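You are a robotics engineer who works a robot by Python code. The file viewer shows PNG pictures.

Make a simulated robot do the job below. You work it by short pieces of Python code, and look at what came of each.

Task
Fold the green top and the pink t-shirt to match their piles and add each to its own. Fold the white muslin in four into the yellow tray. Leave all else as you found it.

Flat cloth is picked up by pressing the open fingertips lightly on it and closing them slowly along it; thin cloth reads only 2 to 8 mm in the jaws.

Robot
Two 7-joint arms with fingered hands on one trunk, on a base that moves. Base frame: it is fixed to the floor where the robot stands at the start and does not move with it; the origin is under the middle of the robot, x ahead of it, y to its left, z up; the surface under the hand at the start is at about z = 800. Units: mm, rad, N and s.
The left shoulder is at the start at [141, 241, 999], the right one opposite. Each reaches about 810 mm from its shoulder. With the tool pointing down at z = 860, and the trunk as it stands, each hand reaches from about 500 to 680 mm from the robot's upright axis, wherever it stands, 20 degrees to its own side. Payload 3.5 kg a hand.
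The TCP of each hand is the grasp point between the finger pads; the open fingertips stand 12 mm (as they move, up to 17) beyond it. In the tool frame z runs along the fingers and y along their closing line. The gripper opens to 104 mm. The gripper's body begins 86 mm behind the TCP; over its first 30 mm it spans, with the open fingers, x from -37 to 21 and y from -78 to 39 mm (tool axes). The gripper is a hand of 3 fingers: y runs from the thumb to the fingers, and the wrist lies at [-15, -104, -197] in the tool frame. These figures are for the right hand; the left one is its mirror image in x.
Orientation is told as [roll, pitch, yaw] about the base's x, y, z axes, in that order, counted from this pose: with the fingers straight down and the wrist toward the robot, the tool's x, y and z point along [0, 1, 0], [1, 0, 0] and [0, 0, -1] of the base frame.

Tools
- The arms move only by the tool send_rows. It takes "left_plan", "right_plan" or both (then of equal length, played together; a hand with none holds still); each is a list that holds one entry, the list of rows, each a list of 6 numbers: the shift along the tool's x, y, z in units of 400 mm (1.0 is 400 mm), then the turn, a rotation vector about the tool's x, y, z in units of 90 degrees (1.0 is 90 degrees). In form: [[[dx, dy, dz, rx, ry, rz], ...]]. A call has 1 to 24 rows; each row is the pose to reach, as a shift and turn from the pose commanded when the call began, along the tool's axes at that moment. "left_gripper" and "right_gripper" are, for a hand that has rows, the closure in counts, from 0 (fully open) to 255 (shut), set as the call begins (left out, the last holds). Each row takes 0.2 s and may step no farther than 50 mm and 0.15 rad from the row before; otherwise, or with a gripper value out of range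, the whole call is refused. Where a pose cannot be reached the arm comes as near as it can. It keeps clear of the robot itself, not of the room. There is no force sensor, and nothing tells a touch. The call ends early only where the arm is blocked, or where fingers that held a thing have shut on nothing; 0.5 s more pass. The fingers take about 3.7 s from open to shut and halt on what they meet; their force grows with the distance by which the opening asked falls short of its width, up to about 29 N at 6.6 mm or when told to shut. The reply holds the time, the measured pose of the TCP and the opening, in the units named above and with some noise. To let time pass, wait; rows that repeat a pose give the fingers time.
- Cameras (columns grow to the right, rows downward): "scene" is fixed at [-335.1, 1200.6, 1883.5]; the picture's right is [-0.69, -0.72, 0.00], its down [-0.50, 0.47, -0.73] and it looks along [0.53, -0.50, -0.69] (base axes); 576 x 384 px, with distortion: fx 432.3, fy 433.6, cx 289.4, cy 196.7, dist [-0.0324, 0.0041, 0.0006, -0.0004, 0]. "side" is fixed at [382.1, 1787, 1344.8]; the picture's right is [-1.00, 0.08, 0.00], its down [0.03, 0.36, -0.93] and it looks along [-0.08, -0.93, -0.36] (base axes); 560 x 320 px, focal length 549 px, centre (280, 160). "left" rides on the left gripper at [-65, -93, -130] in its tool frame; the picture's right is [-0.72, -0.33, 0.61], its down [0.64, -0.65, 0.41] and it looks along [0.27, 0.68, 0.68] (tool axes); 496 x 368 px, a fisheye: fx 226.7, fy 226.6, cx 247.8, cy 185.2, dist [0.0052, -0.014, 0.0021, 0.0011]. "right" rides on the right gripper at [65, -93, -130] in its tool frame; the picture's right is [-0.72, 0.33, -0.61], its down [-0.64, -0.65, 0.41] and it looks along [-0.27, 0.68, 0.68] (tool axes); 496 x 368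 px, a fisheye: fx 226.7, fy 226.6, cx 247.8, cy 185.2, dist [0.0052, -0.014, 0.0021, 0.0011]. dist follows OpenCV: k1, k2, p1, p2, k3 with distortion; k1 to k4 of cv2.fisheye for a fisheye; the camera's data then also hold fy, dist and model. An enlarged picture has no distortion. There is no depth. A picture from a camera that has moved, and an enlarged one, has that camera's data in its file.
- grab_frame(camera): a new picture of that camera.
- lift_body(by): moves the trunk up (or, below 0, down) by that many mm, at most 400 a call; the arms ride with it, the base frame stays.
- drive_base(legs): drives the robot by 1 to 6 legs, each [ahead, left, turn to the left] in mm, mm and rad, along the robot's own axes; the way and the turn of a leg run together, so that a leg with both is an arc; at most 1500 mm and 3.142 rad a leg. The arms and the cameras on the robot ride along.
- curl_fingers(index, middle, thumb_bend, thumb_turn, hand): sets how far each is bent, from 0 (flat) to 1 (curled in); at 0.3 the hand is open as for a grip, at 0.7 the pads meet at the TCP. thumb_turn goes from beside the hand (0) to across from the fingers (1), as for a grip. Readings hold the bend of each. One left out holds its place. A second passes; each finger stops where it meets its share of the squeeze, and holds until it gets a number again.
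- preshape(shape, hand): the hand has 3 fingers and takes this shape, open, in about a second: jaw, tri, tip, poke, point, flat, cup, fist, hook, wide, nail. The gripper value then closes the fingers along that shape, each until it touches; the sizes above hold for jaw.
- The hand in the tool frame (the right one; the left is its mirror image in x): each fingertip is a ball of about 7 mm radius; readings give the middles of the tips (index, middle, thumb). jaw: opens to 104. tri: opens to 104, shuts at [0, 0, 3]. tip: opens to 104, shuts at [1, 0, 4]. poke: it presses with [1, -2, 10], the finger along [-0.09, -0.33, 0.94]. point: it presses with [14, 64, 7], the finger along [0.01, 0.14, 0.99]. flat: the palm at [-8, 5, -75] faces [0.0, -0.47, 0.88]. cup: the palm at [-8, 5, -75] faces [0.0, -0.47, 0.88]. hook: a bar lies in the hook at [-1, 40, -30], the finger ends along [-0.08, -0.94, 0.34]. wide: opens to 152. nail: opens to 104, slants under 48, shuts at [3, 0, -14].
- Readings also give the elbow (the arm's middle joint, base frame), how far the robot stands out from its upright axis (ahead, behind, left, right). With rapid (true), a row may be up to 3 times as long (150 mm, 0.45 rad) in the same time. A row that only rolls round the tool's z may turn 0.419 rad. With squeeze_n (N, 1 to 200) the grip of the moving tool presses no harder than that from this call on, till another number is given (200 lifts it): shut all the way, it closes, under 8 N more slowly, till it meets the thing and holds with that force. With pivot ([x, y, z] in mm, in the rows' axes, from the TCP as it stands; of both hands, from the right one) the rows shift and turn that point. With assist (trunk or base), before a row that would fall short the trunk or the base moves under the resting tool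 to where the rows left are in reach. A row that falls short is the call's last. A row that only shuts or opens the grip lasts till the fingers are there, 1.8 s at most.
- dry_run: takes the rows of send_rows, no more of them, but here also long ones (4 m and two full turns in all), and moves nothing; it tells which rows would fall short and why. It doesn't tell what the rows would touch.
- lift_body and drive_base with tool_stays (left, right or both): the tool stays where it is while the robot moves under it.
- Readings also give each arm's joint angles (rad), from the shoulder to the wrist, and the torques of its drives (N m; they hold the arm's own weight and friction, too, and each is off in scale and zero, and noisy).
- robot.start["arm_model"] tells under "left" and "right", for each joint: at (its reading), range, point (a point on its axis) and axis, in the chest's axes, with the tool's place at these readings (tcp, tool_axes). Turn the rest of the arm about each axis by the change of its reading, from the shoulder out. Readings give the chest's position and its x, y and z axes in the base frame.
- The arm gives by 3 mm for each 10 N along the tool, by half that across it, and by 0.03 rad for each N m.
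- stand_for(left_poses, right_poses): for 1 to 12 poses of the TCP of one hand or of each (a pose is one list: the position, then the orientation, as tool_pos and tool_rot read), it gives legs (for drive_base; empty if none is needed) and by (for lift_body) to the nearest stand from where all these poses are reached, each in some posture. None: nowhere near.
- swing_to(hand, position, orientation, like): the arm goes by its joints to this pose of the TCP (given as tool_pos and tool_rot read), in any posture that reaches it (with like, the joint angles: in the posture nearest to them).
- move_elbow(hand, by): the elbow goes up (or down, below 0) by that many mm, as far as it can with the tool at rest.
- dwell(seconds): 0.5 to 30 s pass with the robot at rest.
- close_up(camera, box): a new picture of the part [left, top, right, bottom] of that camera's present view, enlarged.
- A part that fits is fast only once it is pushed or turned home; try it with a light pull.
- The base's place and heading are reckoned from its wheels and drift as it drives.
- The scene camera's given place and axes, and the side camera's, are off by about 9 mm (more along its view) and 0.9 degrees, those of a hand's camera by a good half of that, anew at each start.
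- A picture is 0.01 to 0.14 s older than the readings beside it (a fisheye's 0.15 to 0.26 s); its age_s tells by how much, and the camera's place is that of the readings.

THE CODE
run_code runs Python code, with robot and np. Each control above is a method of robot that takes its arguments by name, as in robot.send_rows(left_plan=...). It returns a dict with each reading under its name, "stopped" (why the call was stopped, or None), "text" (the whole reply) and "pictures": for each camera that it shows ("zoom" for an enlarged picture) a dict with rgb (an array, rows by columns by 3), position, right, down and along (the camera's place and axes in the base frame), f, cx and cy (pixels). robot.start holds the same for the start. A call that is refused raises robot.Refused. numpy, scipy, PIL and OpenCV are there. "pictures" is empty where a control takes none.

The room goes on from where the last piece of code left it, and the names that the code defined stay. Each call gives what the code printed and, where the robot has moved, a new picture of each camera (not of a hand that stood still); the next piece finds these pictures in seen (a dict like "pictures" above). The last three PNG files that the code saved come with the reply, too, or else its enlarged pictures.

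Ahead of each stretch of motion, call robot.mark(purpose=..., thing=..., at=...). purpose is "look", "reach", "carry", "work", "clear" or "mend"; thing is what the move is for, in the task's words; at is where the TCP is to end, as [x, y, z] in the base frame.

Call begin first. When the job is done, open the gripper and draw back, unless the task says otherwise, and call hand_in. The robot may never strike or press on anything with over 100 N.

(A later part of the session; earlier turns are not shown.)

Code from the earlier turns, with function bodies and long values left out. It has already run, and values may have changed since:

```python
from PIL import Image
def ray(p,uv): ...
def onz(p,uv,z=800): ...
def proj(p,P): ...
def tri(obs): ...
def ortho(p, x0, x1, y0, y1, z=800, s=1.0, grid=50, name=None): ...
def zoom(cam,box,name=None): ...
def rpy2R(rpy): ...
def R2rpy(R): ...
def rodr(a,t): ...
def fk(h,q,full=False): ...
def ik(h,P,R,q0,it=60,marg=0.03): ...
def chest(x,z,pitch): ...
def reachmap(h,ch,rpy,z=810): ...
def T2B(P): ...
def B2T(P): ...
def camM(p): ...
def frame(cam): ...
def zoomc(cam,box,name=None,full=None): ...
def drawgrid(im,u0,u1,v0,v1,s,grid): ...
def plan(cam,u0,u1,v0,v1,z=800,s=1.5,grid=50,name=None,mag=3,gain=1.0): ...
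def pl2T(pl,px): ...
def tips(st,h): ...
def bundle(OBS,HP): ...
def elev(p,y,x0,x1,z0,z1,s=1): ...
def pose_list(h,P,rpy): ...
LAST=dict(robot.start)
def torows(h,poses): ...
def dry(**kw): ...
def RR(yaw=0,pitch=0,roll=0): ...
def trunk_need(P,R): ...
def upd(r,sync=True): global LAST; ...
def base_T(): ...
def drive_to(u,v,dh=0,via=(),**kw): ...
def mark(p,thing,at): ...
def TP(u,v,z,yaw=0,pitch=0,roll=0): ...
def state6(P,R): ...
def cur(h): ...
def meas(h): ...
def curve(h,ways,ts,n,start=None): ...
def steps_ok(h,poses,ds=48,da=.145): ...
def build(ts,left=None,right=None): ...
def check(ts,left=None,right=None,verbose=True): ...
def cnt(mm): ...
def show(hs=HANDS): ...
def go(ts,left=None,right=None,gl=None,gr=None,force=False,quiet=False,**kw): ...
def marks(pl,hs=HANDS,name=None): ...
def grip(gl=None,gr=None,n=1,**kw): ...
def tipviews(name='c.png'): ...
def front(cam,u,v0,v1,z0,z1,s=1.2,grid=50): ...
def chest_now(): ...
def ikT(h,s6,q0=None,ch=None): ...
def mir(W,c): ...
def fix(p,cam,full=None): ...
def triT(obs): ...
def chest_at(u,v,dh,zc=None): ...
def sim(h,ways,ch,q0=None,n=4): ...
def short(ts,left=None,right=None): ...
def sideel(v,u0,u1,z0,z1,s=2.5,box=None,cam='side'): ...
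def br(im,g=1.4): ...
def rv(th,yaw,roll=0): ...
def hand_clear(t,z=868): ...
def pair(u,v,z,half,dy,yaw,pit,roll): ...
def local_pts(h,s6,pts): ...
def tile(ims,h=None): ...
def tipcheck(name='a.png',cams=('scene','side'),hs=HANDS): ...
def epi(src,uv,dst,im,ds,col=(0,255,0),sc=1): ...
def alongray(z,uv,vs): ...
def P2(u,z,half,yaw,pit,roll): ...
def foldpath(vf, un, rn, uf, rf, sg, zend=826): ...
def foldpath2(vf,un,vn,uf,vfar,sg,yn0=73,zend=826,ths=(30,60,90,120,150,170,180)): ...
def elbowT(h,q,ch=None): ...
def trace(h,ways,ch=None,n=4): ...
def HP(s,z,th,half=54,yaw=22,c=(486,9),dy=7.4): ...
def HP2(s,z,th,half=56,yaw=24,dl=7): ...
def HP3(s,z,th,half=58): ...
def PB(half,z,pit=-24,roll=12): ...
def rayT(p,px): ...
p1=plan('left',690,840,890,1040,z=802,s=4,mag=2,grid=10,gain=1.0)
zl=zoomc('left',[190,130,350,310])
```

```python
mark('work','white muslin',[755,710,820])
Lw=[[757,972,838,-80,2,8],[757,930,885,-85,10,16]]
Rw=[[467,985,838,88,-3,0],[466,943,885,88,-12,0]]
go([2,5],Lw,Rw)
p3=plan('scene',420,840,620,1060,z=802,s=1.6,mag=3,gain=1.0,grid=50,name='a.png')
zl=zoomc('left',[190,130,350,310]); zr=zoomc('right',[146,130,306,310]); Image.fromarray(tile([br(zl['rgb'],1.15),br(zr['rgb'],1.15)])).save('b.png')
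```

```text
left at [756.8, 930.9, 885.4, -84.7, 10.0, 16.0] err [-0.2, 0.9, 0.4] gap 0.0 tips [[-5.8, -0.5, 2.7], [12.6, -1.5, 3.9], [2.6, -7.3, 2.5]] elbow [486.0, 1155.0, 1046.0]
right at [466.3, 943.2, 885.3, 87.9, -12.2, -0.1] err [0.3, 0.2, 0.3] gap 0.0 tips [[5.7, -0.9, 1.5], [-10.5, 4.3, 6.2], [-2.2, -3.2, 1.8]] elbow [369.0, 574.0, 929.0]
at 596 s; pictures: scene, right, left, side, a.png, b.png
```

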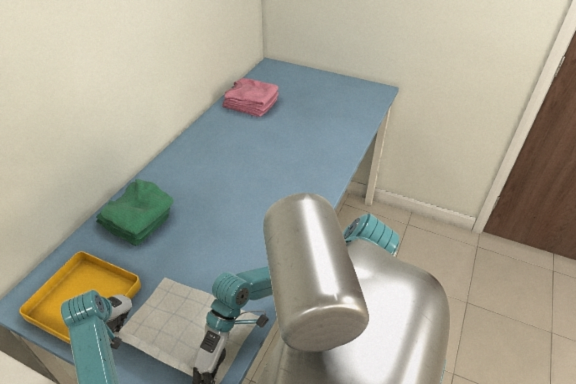

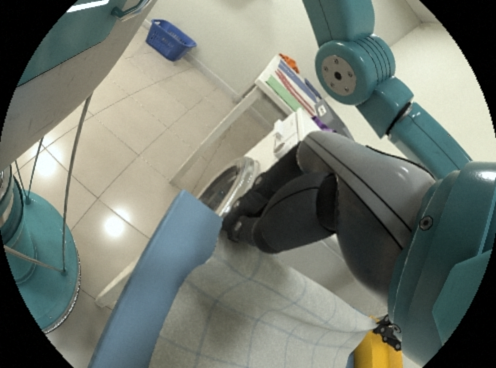

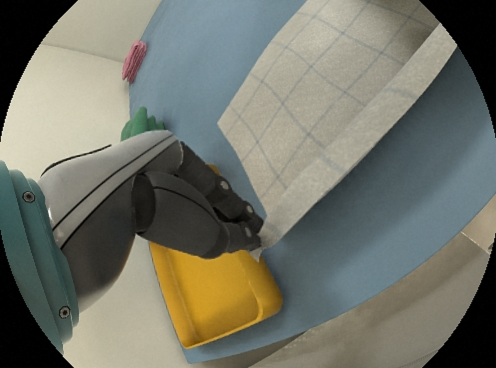

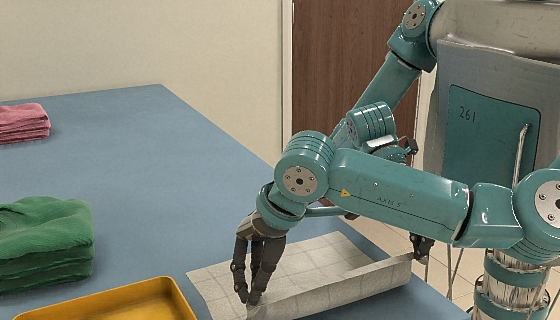

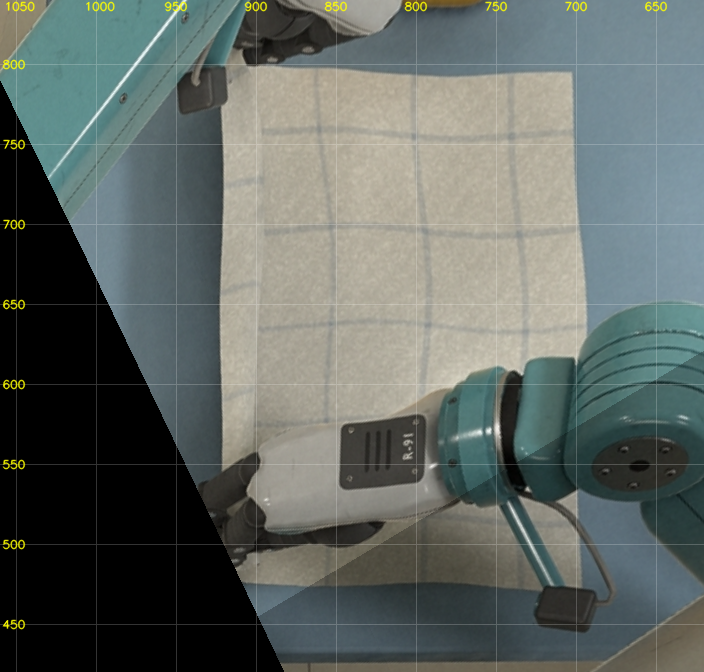

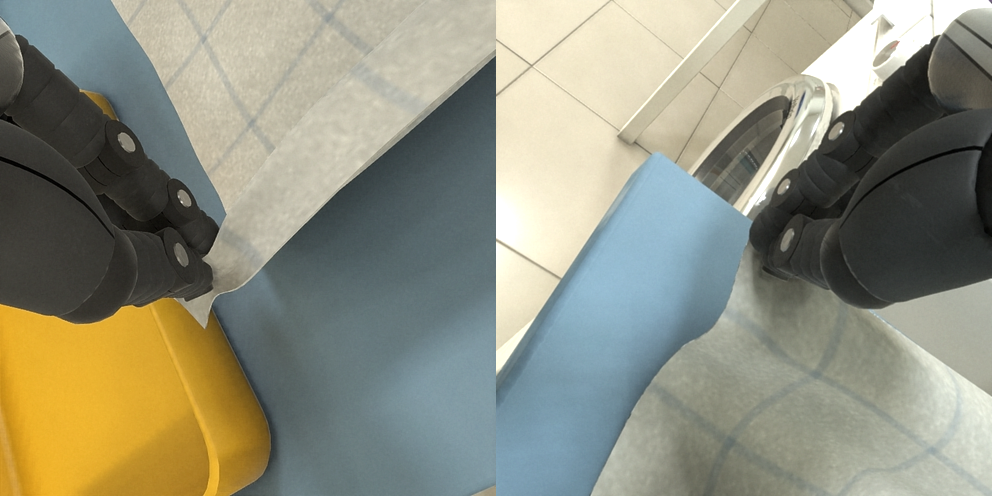

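```python
drive_to(165,720,0); show()
p1=plan('left',640,840,650,850,z=802,s=3,mag=2,grid=10,gain=1.0)
p2=plan('right',420,620,650,850,z=802,s=3,mag=2,grid=10,gain=1.0)
Image.fromarray(tile([p1['im'],p2['im']])).save('a.png')
p3=plan('scene',420,840,620,1060,z=802,s=1.6,mag=3,gain=1.0,grid=50,name='b.png')
```

```text
base [1.624e+02 7.232e+02 2.000e-01] stopped None
left at [771.7, 775.4, 885.4, -84.5, 9.9, 15.9] err [0.0, 0.0, 0.0] gap 0.0 tips [[-5.8, -0.5, 2.7], [12.6, -1.5, 3.9], [2.6, -7.3, 2.5]] elbow [500.0, 999.0, 1046.0]
right at [481.4, 787.1, 885.0, 88.2, -12.1, 0.0] err [0.0, 0.0, 0.0] gap 0.0 tips [[5.7, -0.9, 1.5], [-10.5, 4.3, 6.2], [-2.2, -3.2, 1.8]] elbow [386.0, 417.0, 929.0]
at 598 s; pictures: scene, right, left, side, a.png, b.png
```

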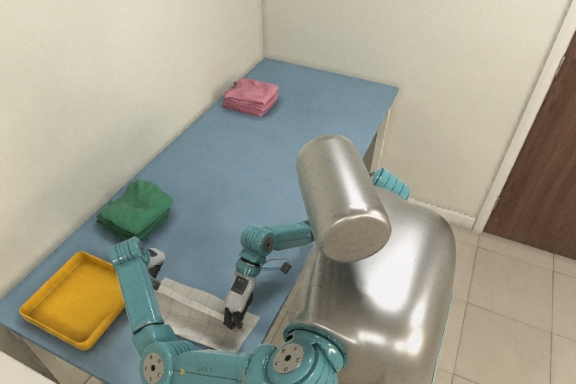

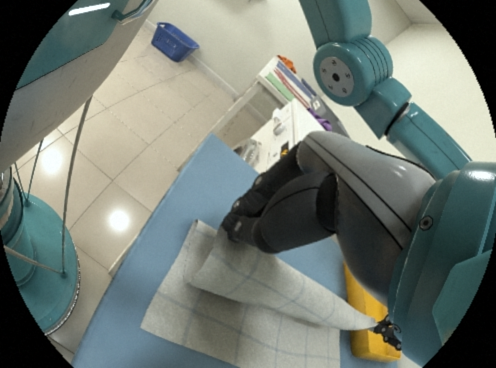

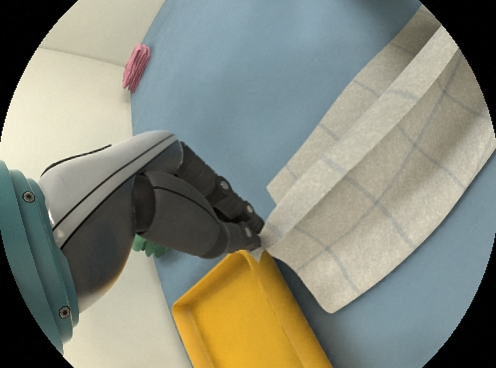

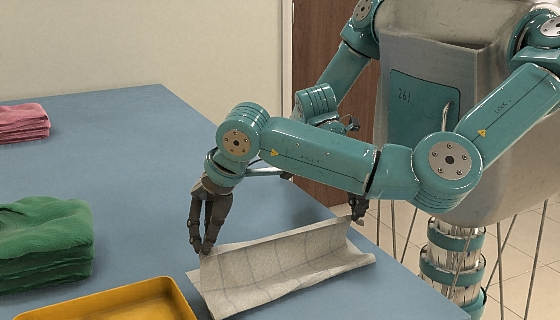

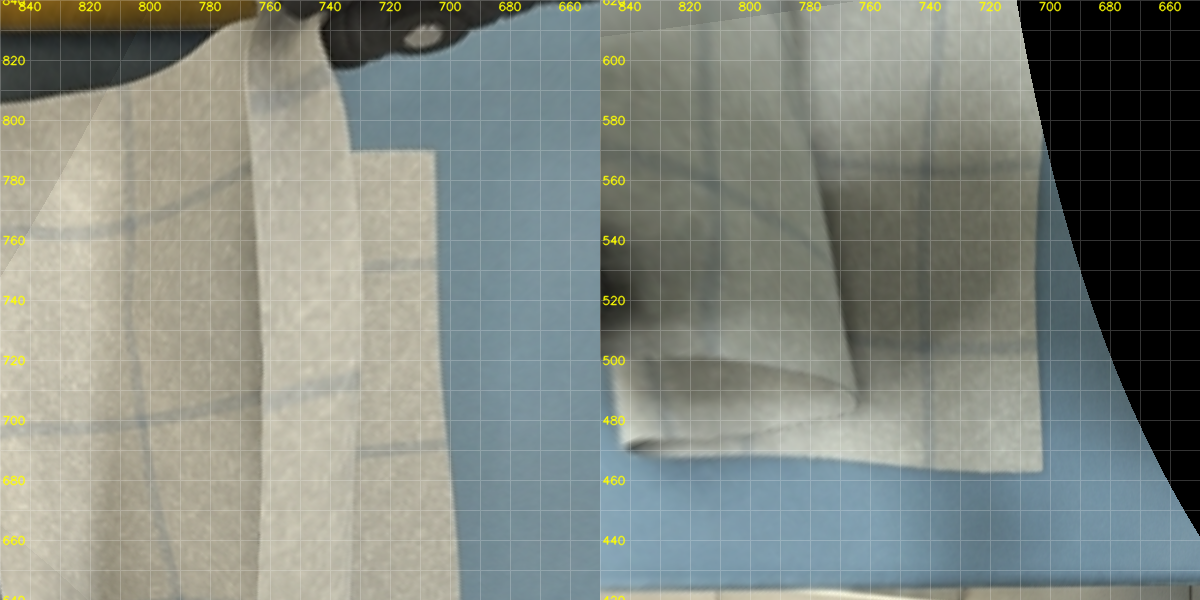

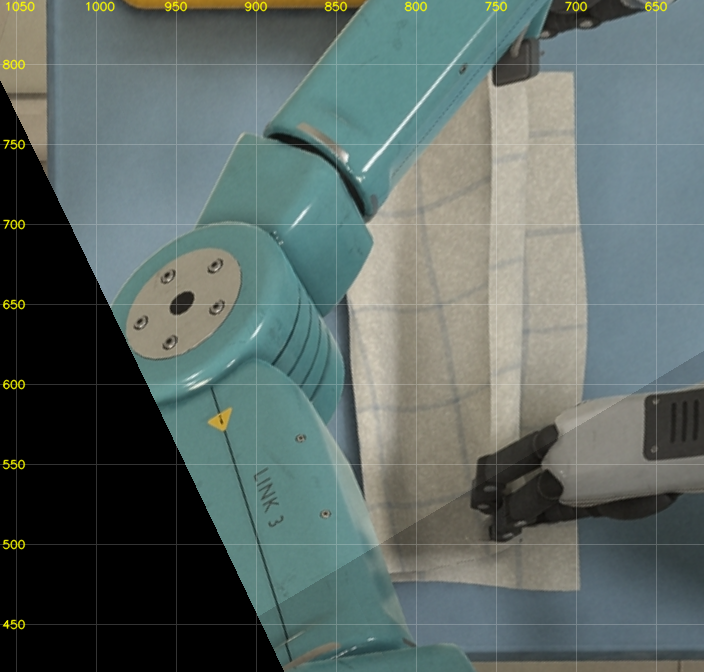

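```python
Lw=[[774,742,860,-88,22,22],[775,727,826,-90,34,24]]
Rw=[[480,738,860,89,-26,0],[479,716,823,90,-38,0]]
if check([4,8],Lw,Rw):
    go([4,8],Lw,Rw)
    p1=plan('left',620,820,670,900,z=804,s=2.8,mag=2,grid=10,gain=1.0)
    p3=plan('scene',440,820,660,920,z=803,s=1.9,mag=3,gain=1.0,grid=20)
    Image.fromarray(tile([p1['im'],p3['im']])).save('a.png')
    zl=zoomc('left',[190,130,350,310]); zr=zoomc('right',[146,130,306,310]); Image.fromarray(tile([br(zl['rgb'],1.15),br(zr['rgb'],1.15)])).save('b.png')
```

```text
rows 8 OK
left at [773.9, 725.3, 825.6, -89.9, 34.0, 24.0] err [-1.1, -1.7, -0.4] gap 0.0 tips [[-5.8, -0.5, 2.7], [11.5, 0.1, 3.9], [2.6, -7.3, 2.5]] elbow [506.0, 899.0, 1070.0]
right at [481.5, 714.7, 823.8, 89.7, -38.2, -0.3] err [2.5, -1.3, 0.8] gap 0.0 tips [[5.7, -0.9, 1.5], [-11.2, 4.7, 6.5], [-2.7, -1.0, 2.6]] elbow [283.0, 329.0, 926.0]
at 600 s; pictures: scene, right, left, side, a.png, b.png
```

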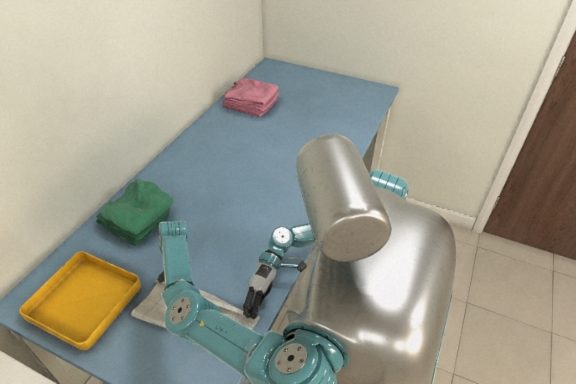

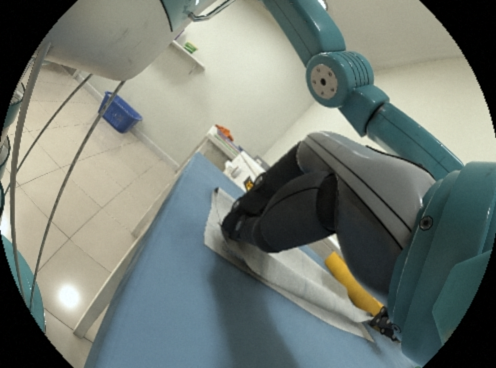

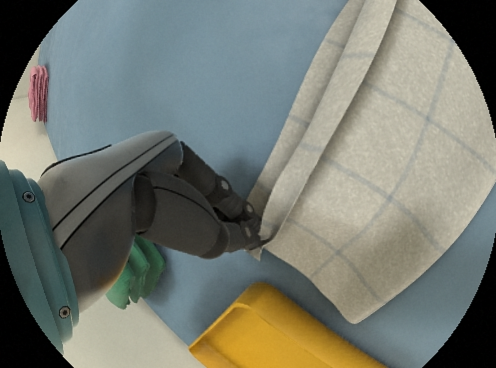

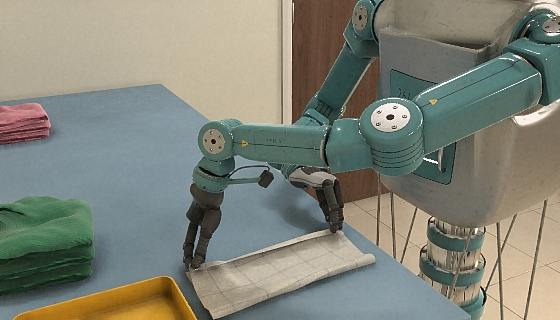

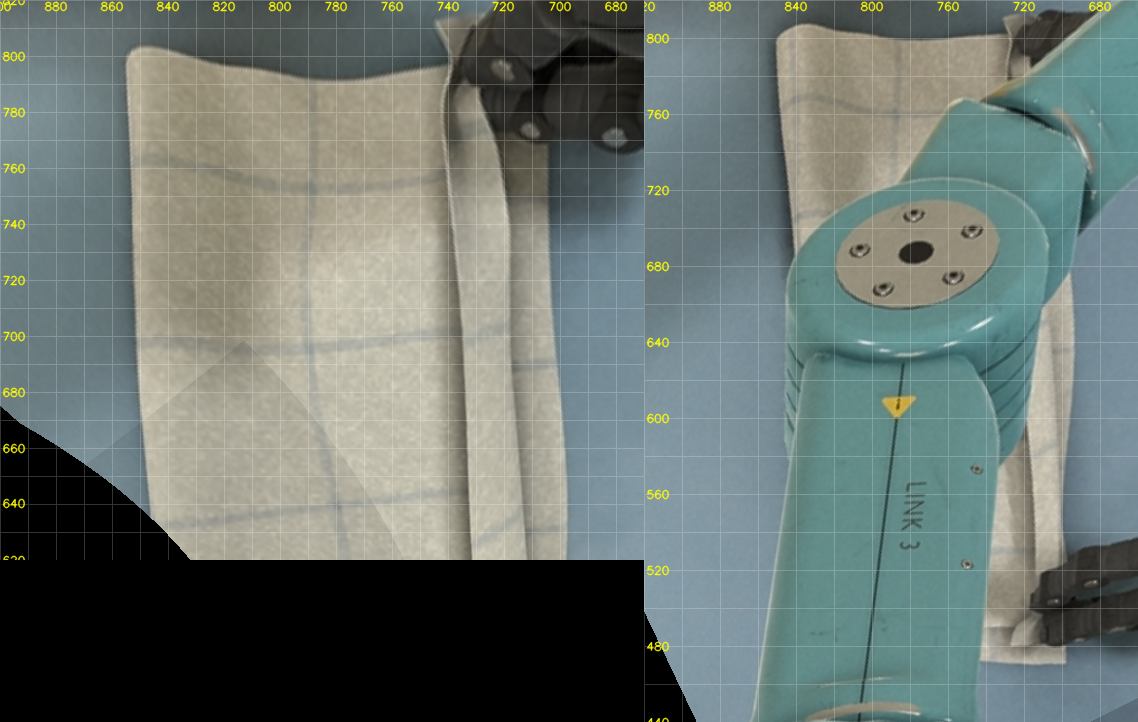

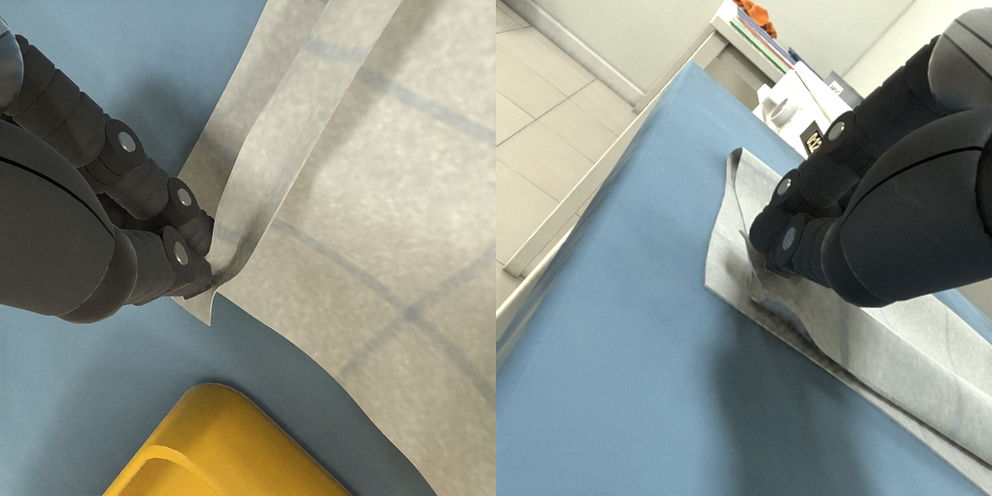

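```python
go([2,4],[[774,742,842,-90,32,24],[774,744,824,-90,34,24]],[[479,732,840,90,-36,0],[478,734,822,90,-38,0]])
p1=plan('left',620,820,670,900,z=806,s=2.8,mag=2,grid=10,gain=1.0)
p3=plan('side',440,820,660,920,z=806,s=1.9,mag=3,gain=1.0,grid=20)
Image.fromarray(tile([p1['im'],p3['im']])).save('a.png')
```

```text
left at [772.6, 742.2, 824.1, -89.8, 33.9, 24.1] err [-1.4, -1.8, 0.1] gap 0.0 tips [[-5.8, -0.5, 2.7], [11.5, 0.1, 3.9], [2.6, -7.3, 2.5]] elbow [512.0, 923.0, 1074.0]
right at [480.2, 732.5, 822.9, 90.0, -38.0, -0.7] err [2.2, -1.5, 0.9] gap 0.0 tips [[5.7, -0.9, 1.5], [-11.2, 4.7, 6.5], [-2.7, -1.0, 2.6]] elbow [287.0, 339.0, 922.0]
at 601 s; pictures: scene, right, left, side, a.png
```

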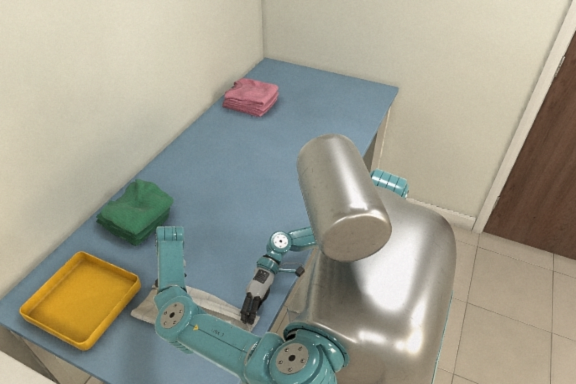

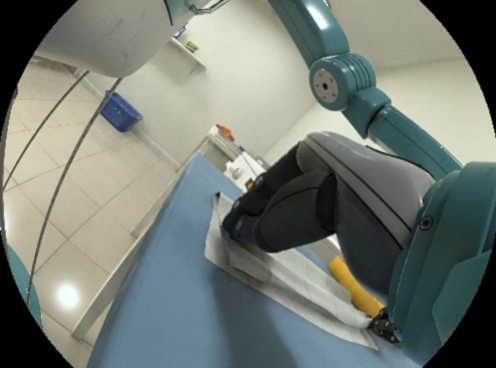

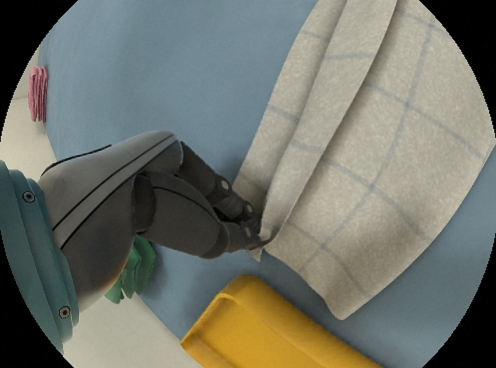

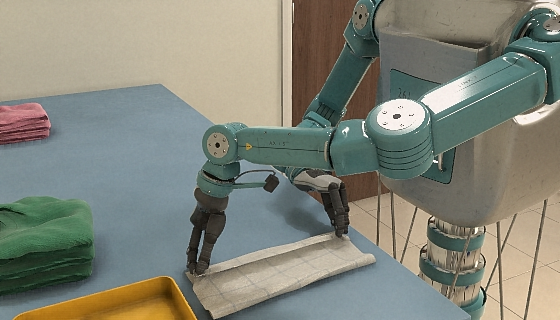

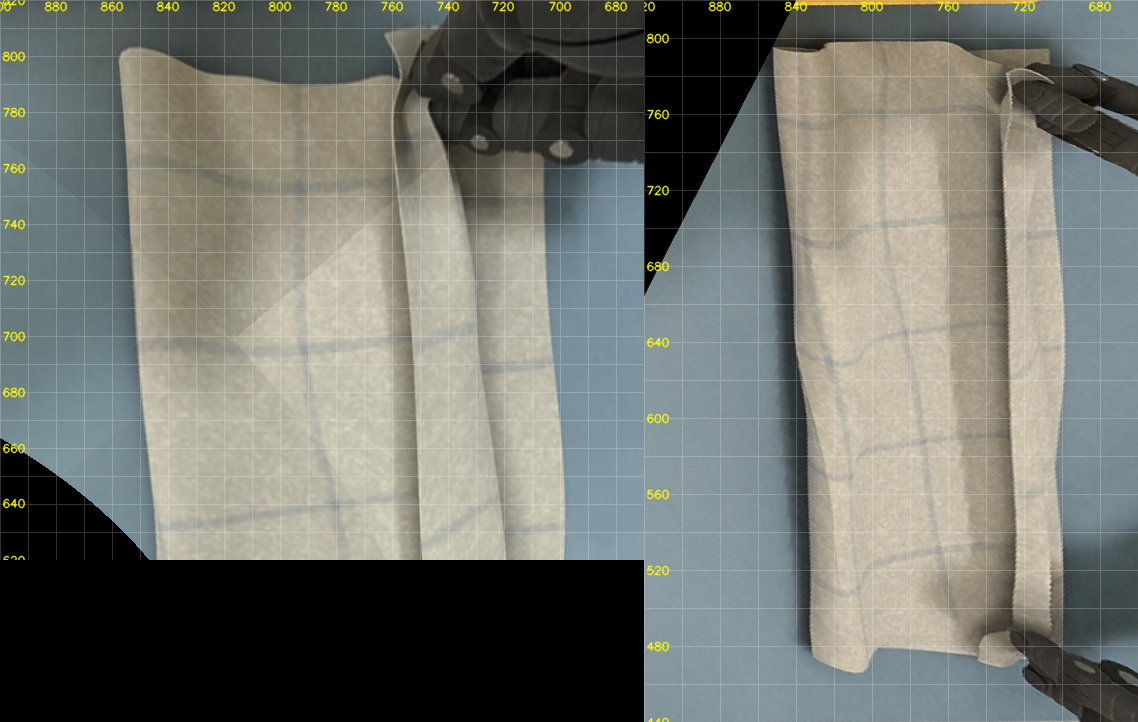

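```python
mark('mend','white muslin',[774,735,822])
Lw=[[774,800,885,-88,20,20],[774,872,938,-86,6,16]]
Rw=[[479,792,885,90,-26,0],[479,870,940,89,-16,0]]
if check([4,9],Lw,Rw):
    go([4,9],Lw,Rw)
    p3=plan('side',440,820,660,920,z=803,s=1.9,mag=3,gain=1.0,grid=20)
    p2=plan('right',420,620,680,940,z=802,s=2.6,mag=1,grid=20,gain=1.0)
    Image.fromarray(tile([p3['im'],p2['im']])).save('a.png')
```

```text
rows 9 OK
left at [773.5, 871.3, 937.6, -86.2, 6.4, 16.0] err [-0.5, -0.7, -0.4] gap 0.0 tips [[-5.8, -0.5, 2.7], [11.5, 0.1, 3.9], [2.6, -7.3, 2.5]] elbow [491.0, 1088.0, 1086.0]
right at [480.1, 868.7, 939.8, 89.2, -16.2, -0.1] err [1.1, -1.3, -0.2] gap 0.0 tips [[5.7, -0.9, 1.5], [-11.2, 4.7, 6.5], [-2.7, -1.0, 2.6]] elbow [425.0, 489.0, 948.0]
at 604 s; pictures: scene, right, left, side, a.png
```

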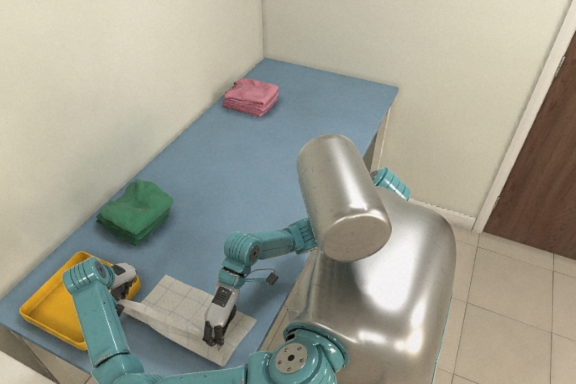

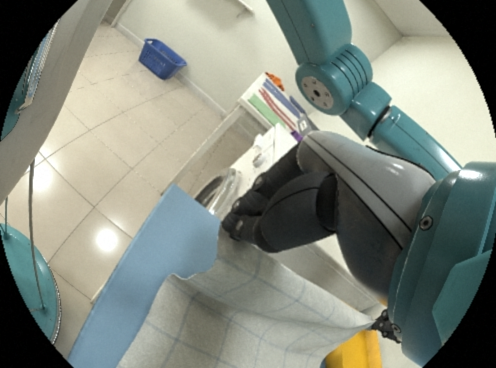

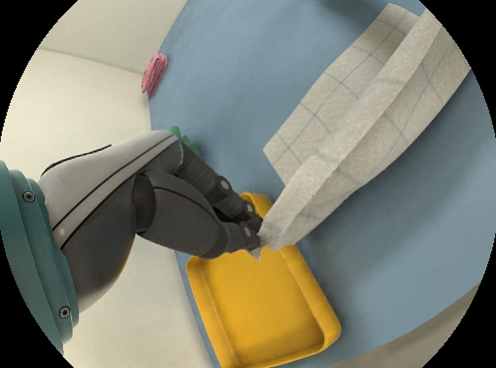

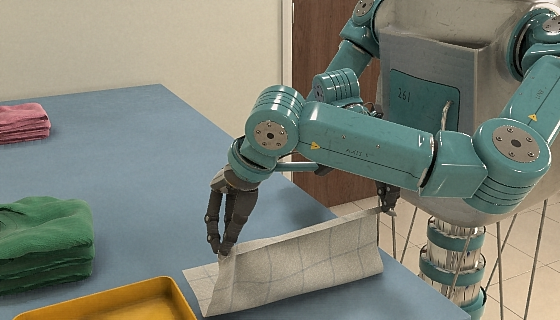

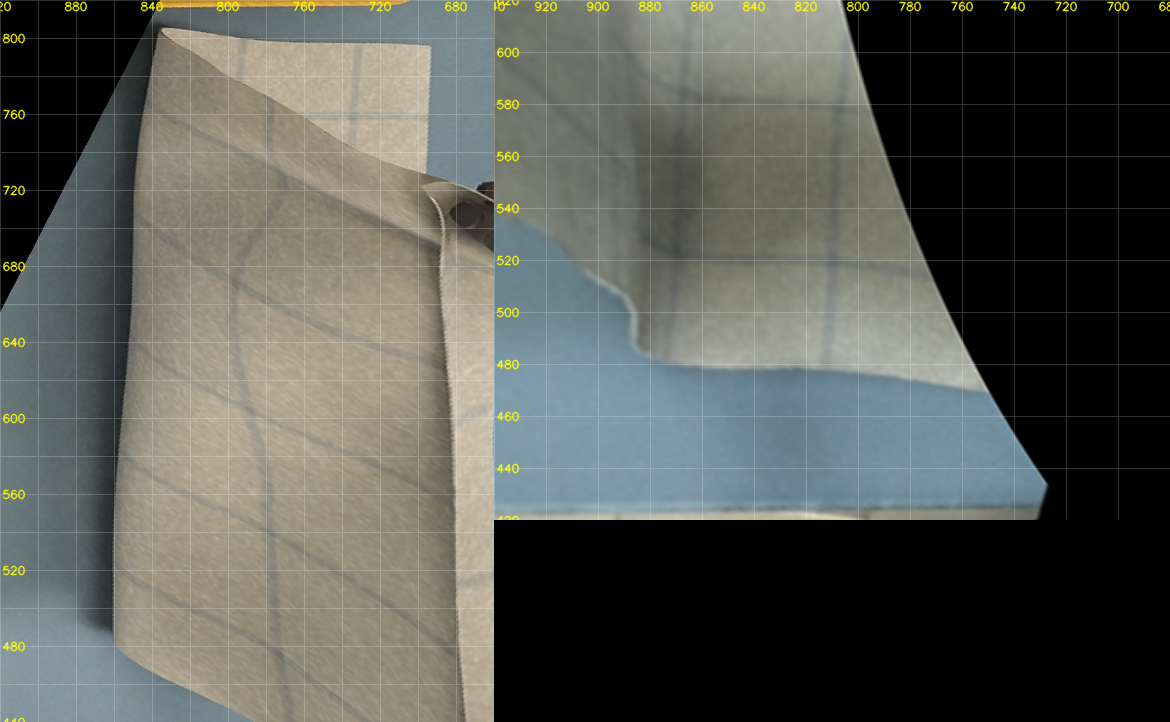

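```python
p3=plan('scene',440,840,640,940,z=802,s=1.9,mag=3,gain=1.0,grid=20)
p1=plan('left',440,840,640,940,z=802,s=1.9,mag=2,grid=20,gain=1.0)
Image.fromarray(tile([p3['im'],p1['im']])).save('a.png')
zs=zoomc('scene',[100,265,270,378]); zd=zoomc('side',[170,195,400,320]); Image.fromarray(tile([zs['rgb'],zd['rgb']])).save('b.png')
```

```text
at 604 s; pictures: a.png, b.png
```

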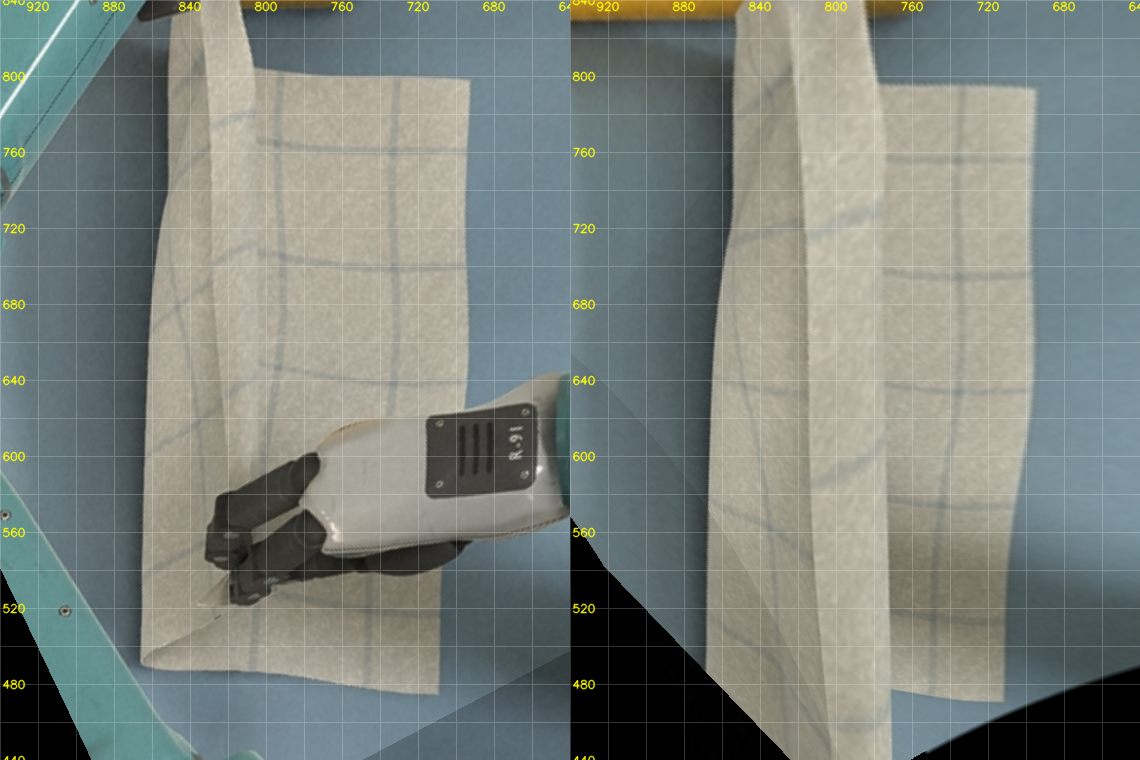

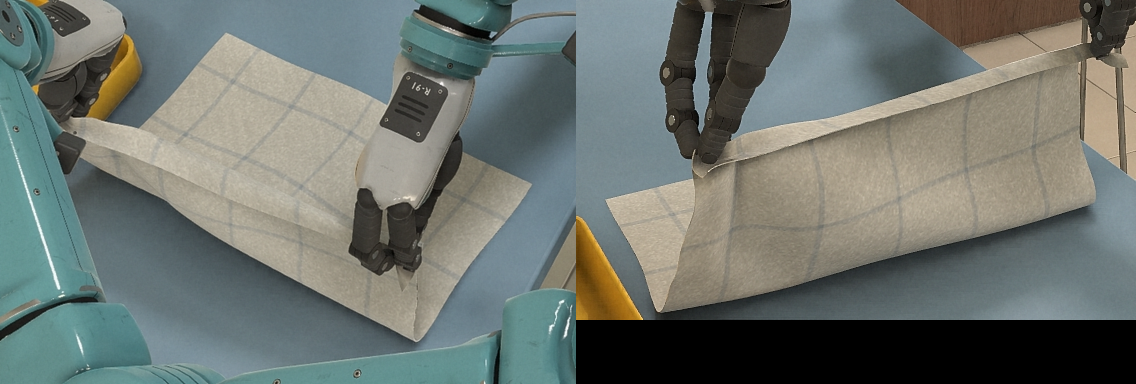

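```python
mark('work','white muslin',[778,728,822])
Lw=[[776,800,876,-88,20,20],[778,745,836,-90,31,23],[778,728,821,-90,34,24]]
Rw=[[482,806,878,89,-26,0],[485,756,836,90,-35,0],[485,740,820,90,-38,0]]
if check([4,7,9],Lw,Rw):
    go([4,7,9],Lw,Rw)
    p1=plan('left',620,820,670,900,z=805,s=2.8,mag=2,grid=10,gain=1.0)
    p3=plan('side',440,820,660,920,z=805,s=1.9,mag=3,gain=1.0,grid=20)
    Image.fromarray(tile([p1['im'],p3['im']])).save('a.png')
    zl=zoomc('left',[190,130,350,310]); zr=zoomc('right',[146,130,306,310]); Image.fromarray(tile([br(zl['rgb'],1.15),br(zr['rgb'],1.15)])).save('b.png')
```

```text
rows 9 OK
left at [777.6, 726.8, 821.3, -89.9, 34.2, 24.1] err [-0.4, -1.2, 0.3] gap 0.0 tips [[-5.8, -0.5, 2.7], [11.5, 0.1, 3.9], [2.6, -7.3, 2.5]] elbow [511.0, 899.0, 1083.0]
right at [486.6, 738.5, 820.6, 90.1, -38.0, -0.4] err [1.6, -1.5, 0.6] gap 0.0 tips [[5.7, -0.9, 1.5], [-11.2, 4.7, 6.5], [-2.7, -1.0, 2.6]] elbow [300.0, 340.0, 924.0]
at 606 s; pictures: scene, right, left, side, a.png, b.png
```

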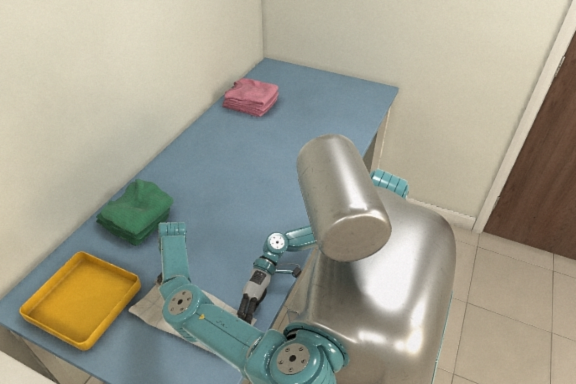

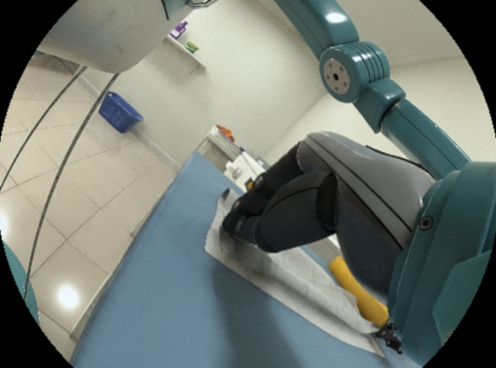

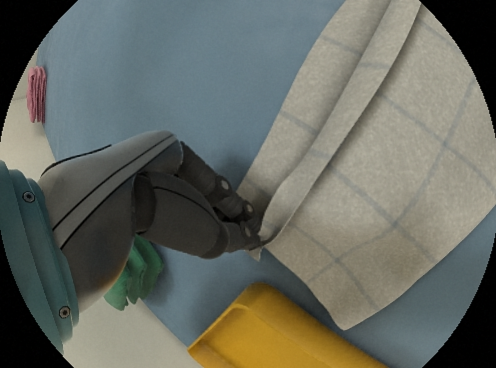

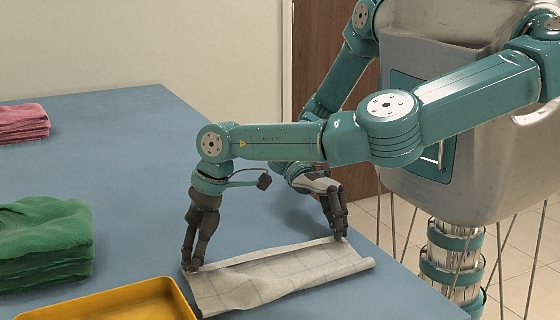

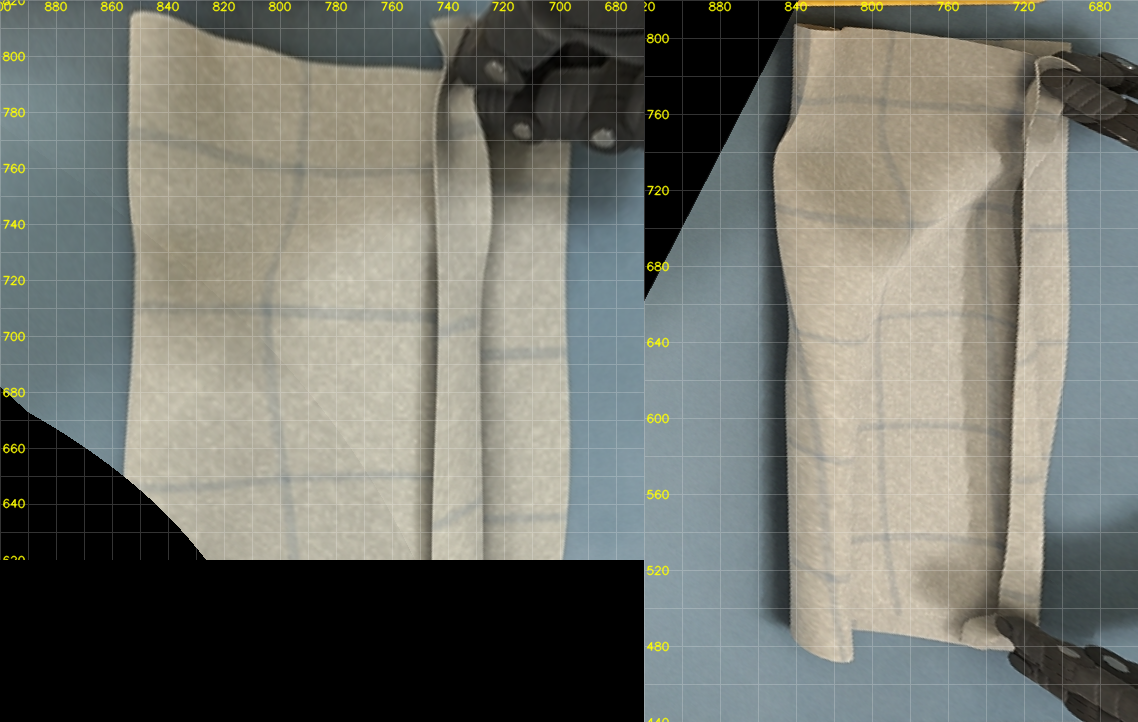

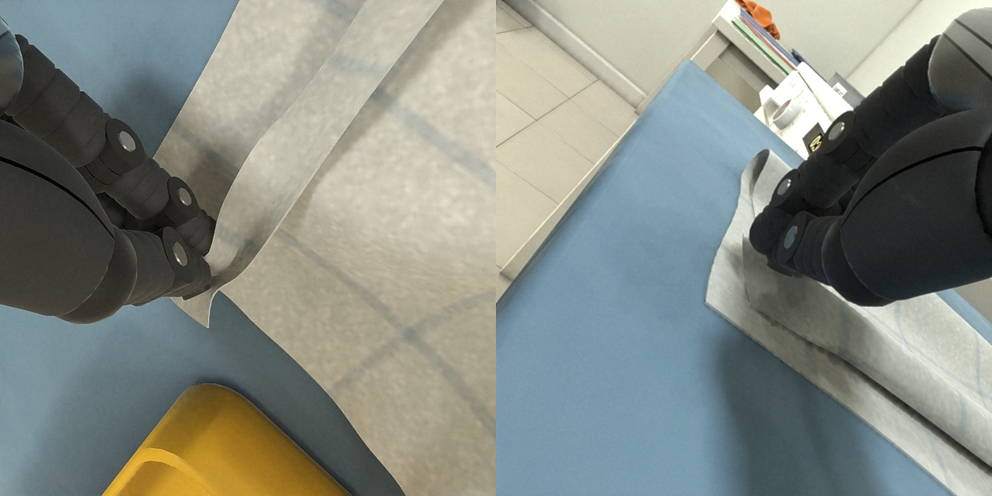

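```python
mark('clear','white muslin',[778,690,870])
go([2],[[779,728,828,-90,34,24]],[[484,739,828,90,-38,0]],gl=22,gr=22,quiet=True)
Lw=[[779,712,834,-90,30,24],[778,690,845,-90,24,23],[765,690,885,-80,8,18]]
Rw=[[484,722,834,90,-35,0],[484,698,845,90,-30,0],[500,680,885,80,-22,0]]
if check([2,4,7],Lw,Rw):
    go([2,4,7],Lw,Rw,gl=30,gr=30)
    p1=plan('left',620,830,660,900,z=804,s=2.6,mag=2,grid=10,gain=1.0)
    p3=plan('side',440,830,660,920,z=804,s=1.9,mag=3,gain=1.0,grid=20)
    Image.fromarray(tile([p1['im'],p3['im']])).save('a.png')
    zd=zoomc('side',[170,195,400,320]); Image.fromarray(zd['rgb']).save('b.png')
```

```text
rows 8 OK
left at [764.8, 689.6, 885.5, -80.0, 7.9, 18.0] err [-0.2, -0.4, 0.5] gap 31.7 tips [[-5.7, 21.9, 4.3], [11.1, 22.6, 4.1], [-0.2, -23.7, 2.7]] elbow [524.0, 971.0, 1100.0]
right at [500.1, 679.1, 885.5, 79.9, -22.1, 0.0] err [0.1, -0.9, 0.5] gap 29.4 tips [[5.5, 21.9, 3.8], [-11.4, 21.5, 3.8], [-0.5, -22.8, 2.7]] elbow [323.0, 288.0, 967.0]
at 609 s; pictures: scene, right, left, side, a.png, b.png
```

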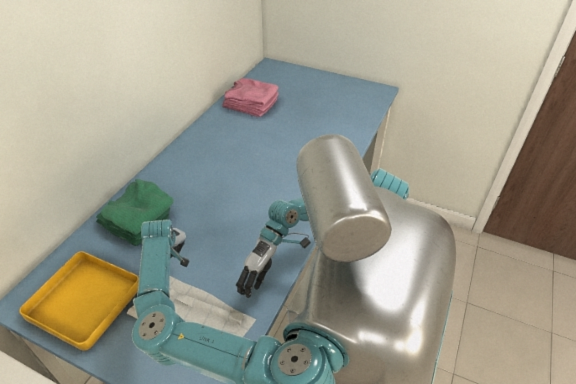

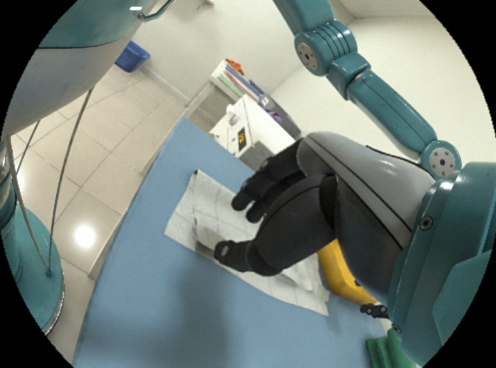

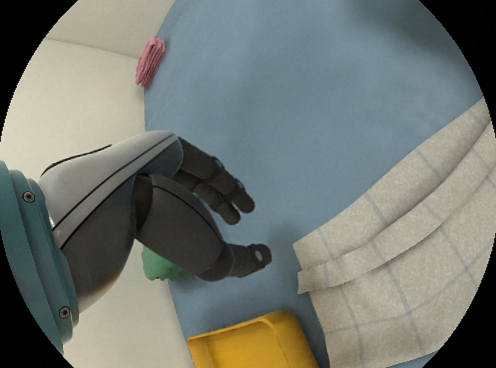

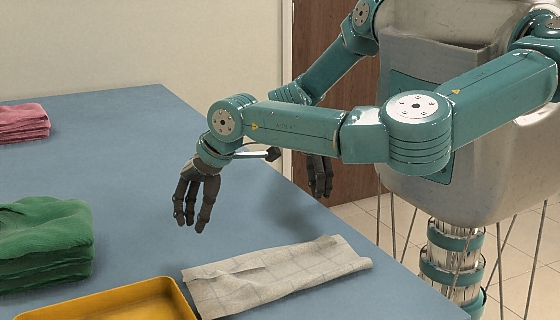

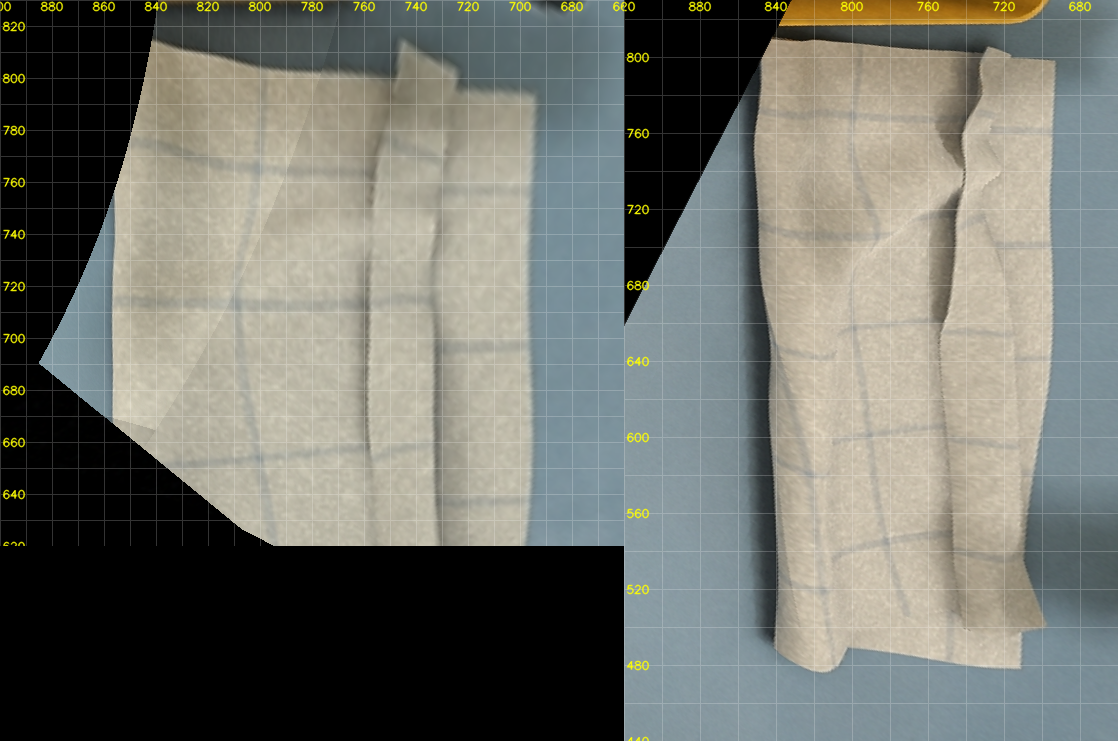

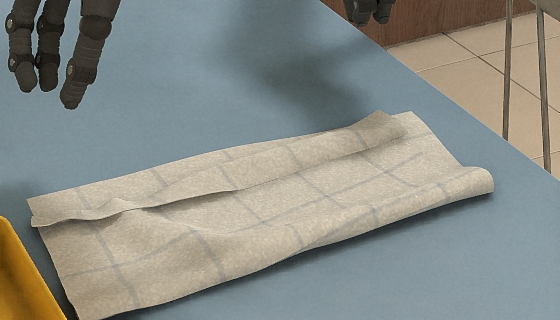

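```python
mark('work','white muslin',[750,782,814])
Lw=[[755,760,870,-82,2,10],[750,783,838,-82,-3,4],[750,783,812.8,-82,-3,3]]
Rw=[[525,745,872,86,-8,0],[540,780,838,88,2,0],[540,780,812.8,88,3,0]]
ts=[3,5,8]
if check(ts,Lw,Rw):
    go(ts,Lw,Rw,gl=5,gr=5)
    print(LAST['left_bend'],LAST['right_bend'])
    zl=zoomc('left',[190,130,350,310]); zr=zoomc('right',[146,130,306,310]); Image.fromarray(tile([br(zl['rgb'],1.15),br(zr['rgb'],1.15)])).save('b.png')
```

```text
rows 8 OK
left at [749.9, 782.3, 813.2, -81.9, -3.3, 3.0] err [-0.1, -0.7, 0.4] gap 5.3 tips [[-6.5, 8.7, 3.7], [11.3, 9.5, 3.5], [-0.1, -10.7, 3.6]] elbow [495.0, 1030.0, 1047.0]
right at [540.2, 779.4, 813.2, 88.2, 3.1, -0.1] err [0.2, -0.6, 0.4] gap 5.5 tips [[6.0, 8.4, 4.7], [-10.9, 10.2, 5.2], [-0.7, -10.4, 2.2]] elbow [434.0, 437.0, 958.0]
[0.69, 0.69, 0.68, 1.0] [0.68, 0.68, 0.68, 1.0]
at 612 s; pictures: scene, right, left, side, b.png
```

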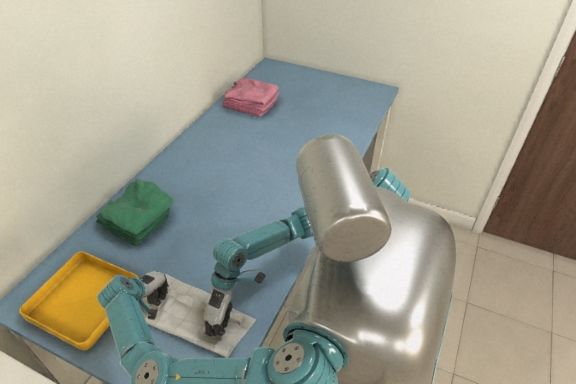

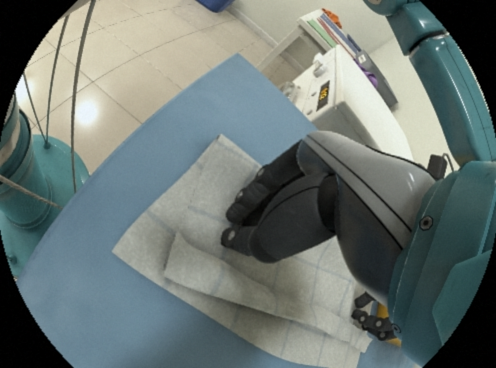

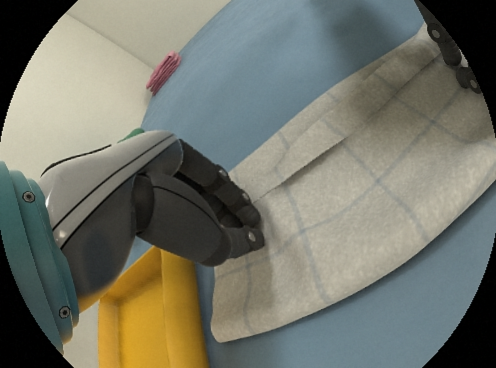

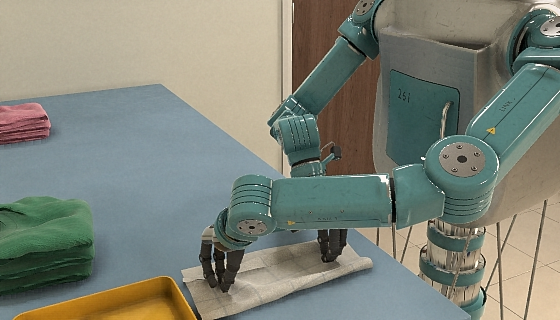

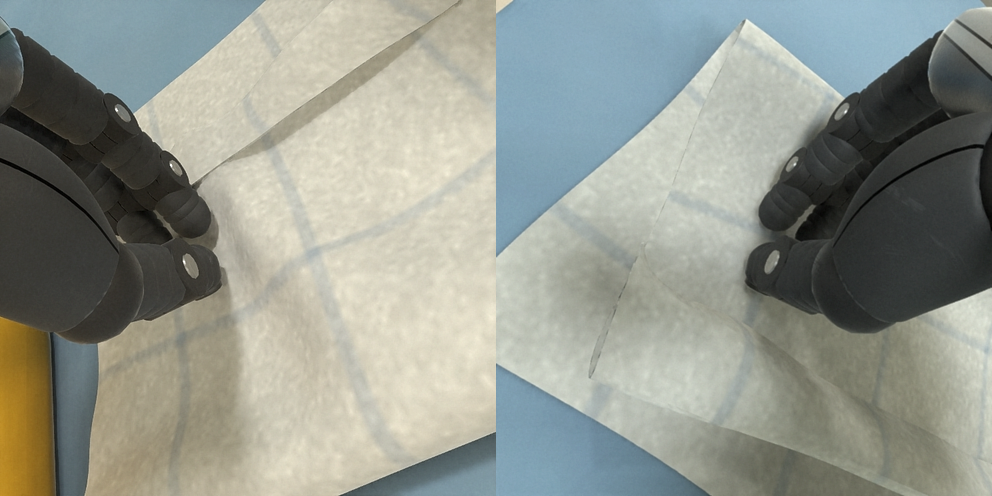

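```python
go([1],[[750,783,811.8,-82,-3,3]],[[540,780,811.8,88,2.5,0]],quiet=True)
r=upd(robot.curl_fingers(index=0.3,middle=0.3,hand='left'),sync=False); print(r['stopped'],LAST['left_bend'])
r=upd(robot.curl_fingers(thumb_bend=0.3,hand='right'),sync=False); print(r['stopped'],LAST['right_bend'])
show()
zl=zoomc('left',[170,60,420,310]); zr=zoomc('right',[96,130,326,360]); Image.fromarray(tile([br(zl['rgb'],1.15),br(zr['rgb'],1.15)])).save('b.png')
zd=zoomc('side',[170,195,400,320]); Image.fromarray(zd['rgb']).save('a.png')
```

```text
None [0.31, 0.31, 0.68, 1.0]
None [0.69, 0.68, 0.34, 1.0]
left at [749.7, 782.3, 813.0, -81.9, -3.2, 3.1] err [-0.3, -0.7, 1.2] gap 50.6 tips [[-5.5, 54.1, 3.5], [10.5, 58.7, 3.7], [0.8, -10.7, 2.4]] elbow [495.0, 1030.0, 1047.0]
right at [540.0, 779.5, 812.8, 88.1, 2.5, 0.1] err [-0.0, -0.5, 1.0] gap 52.7 tips [[5.8, 9.8, 3.4], [-10.9, 10.2, 5.2], [-7.0, -56.5, 1.9]] elbow [433.0, 437.0, 958.0]
at 615 s; pictures: scene, right, left, side, b.png, a.png
```

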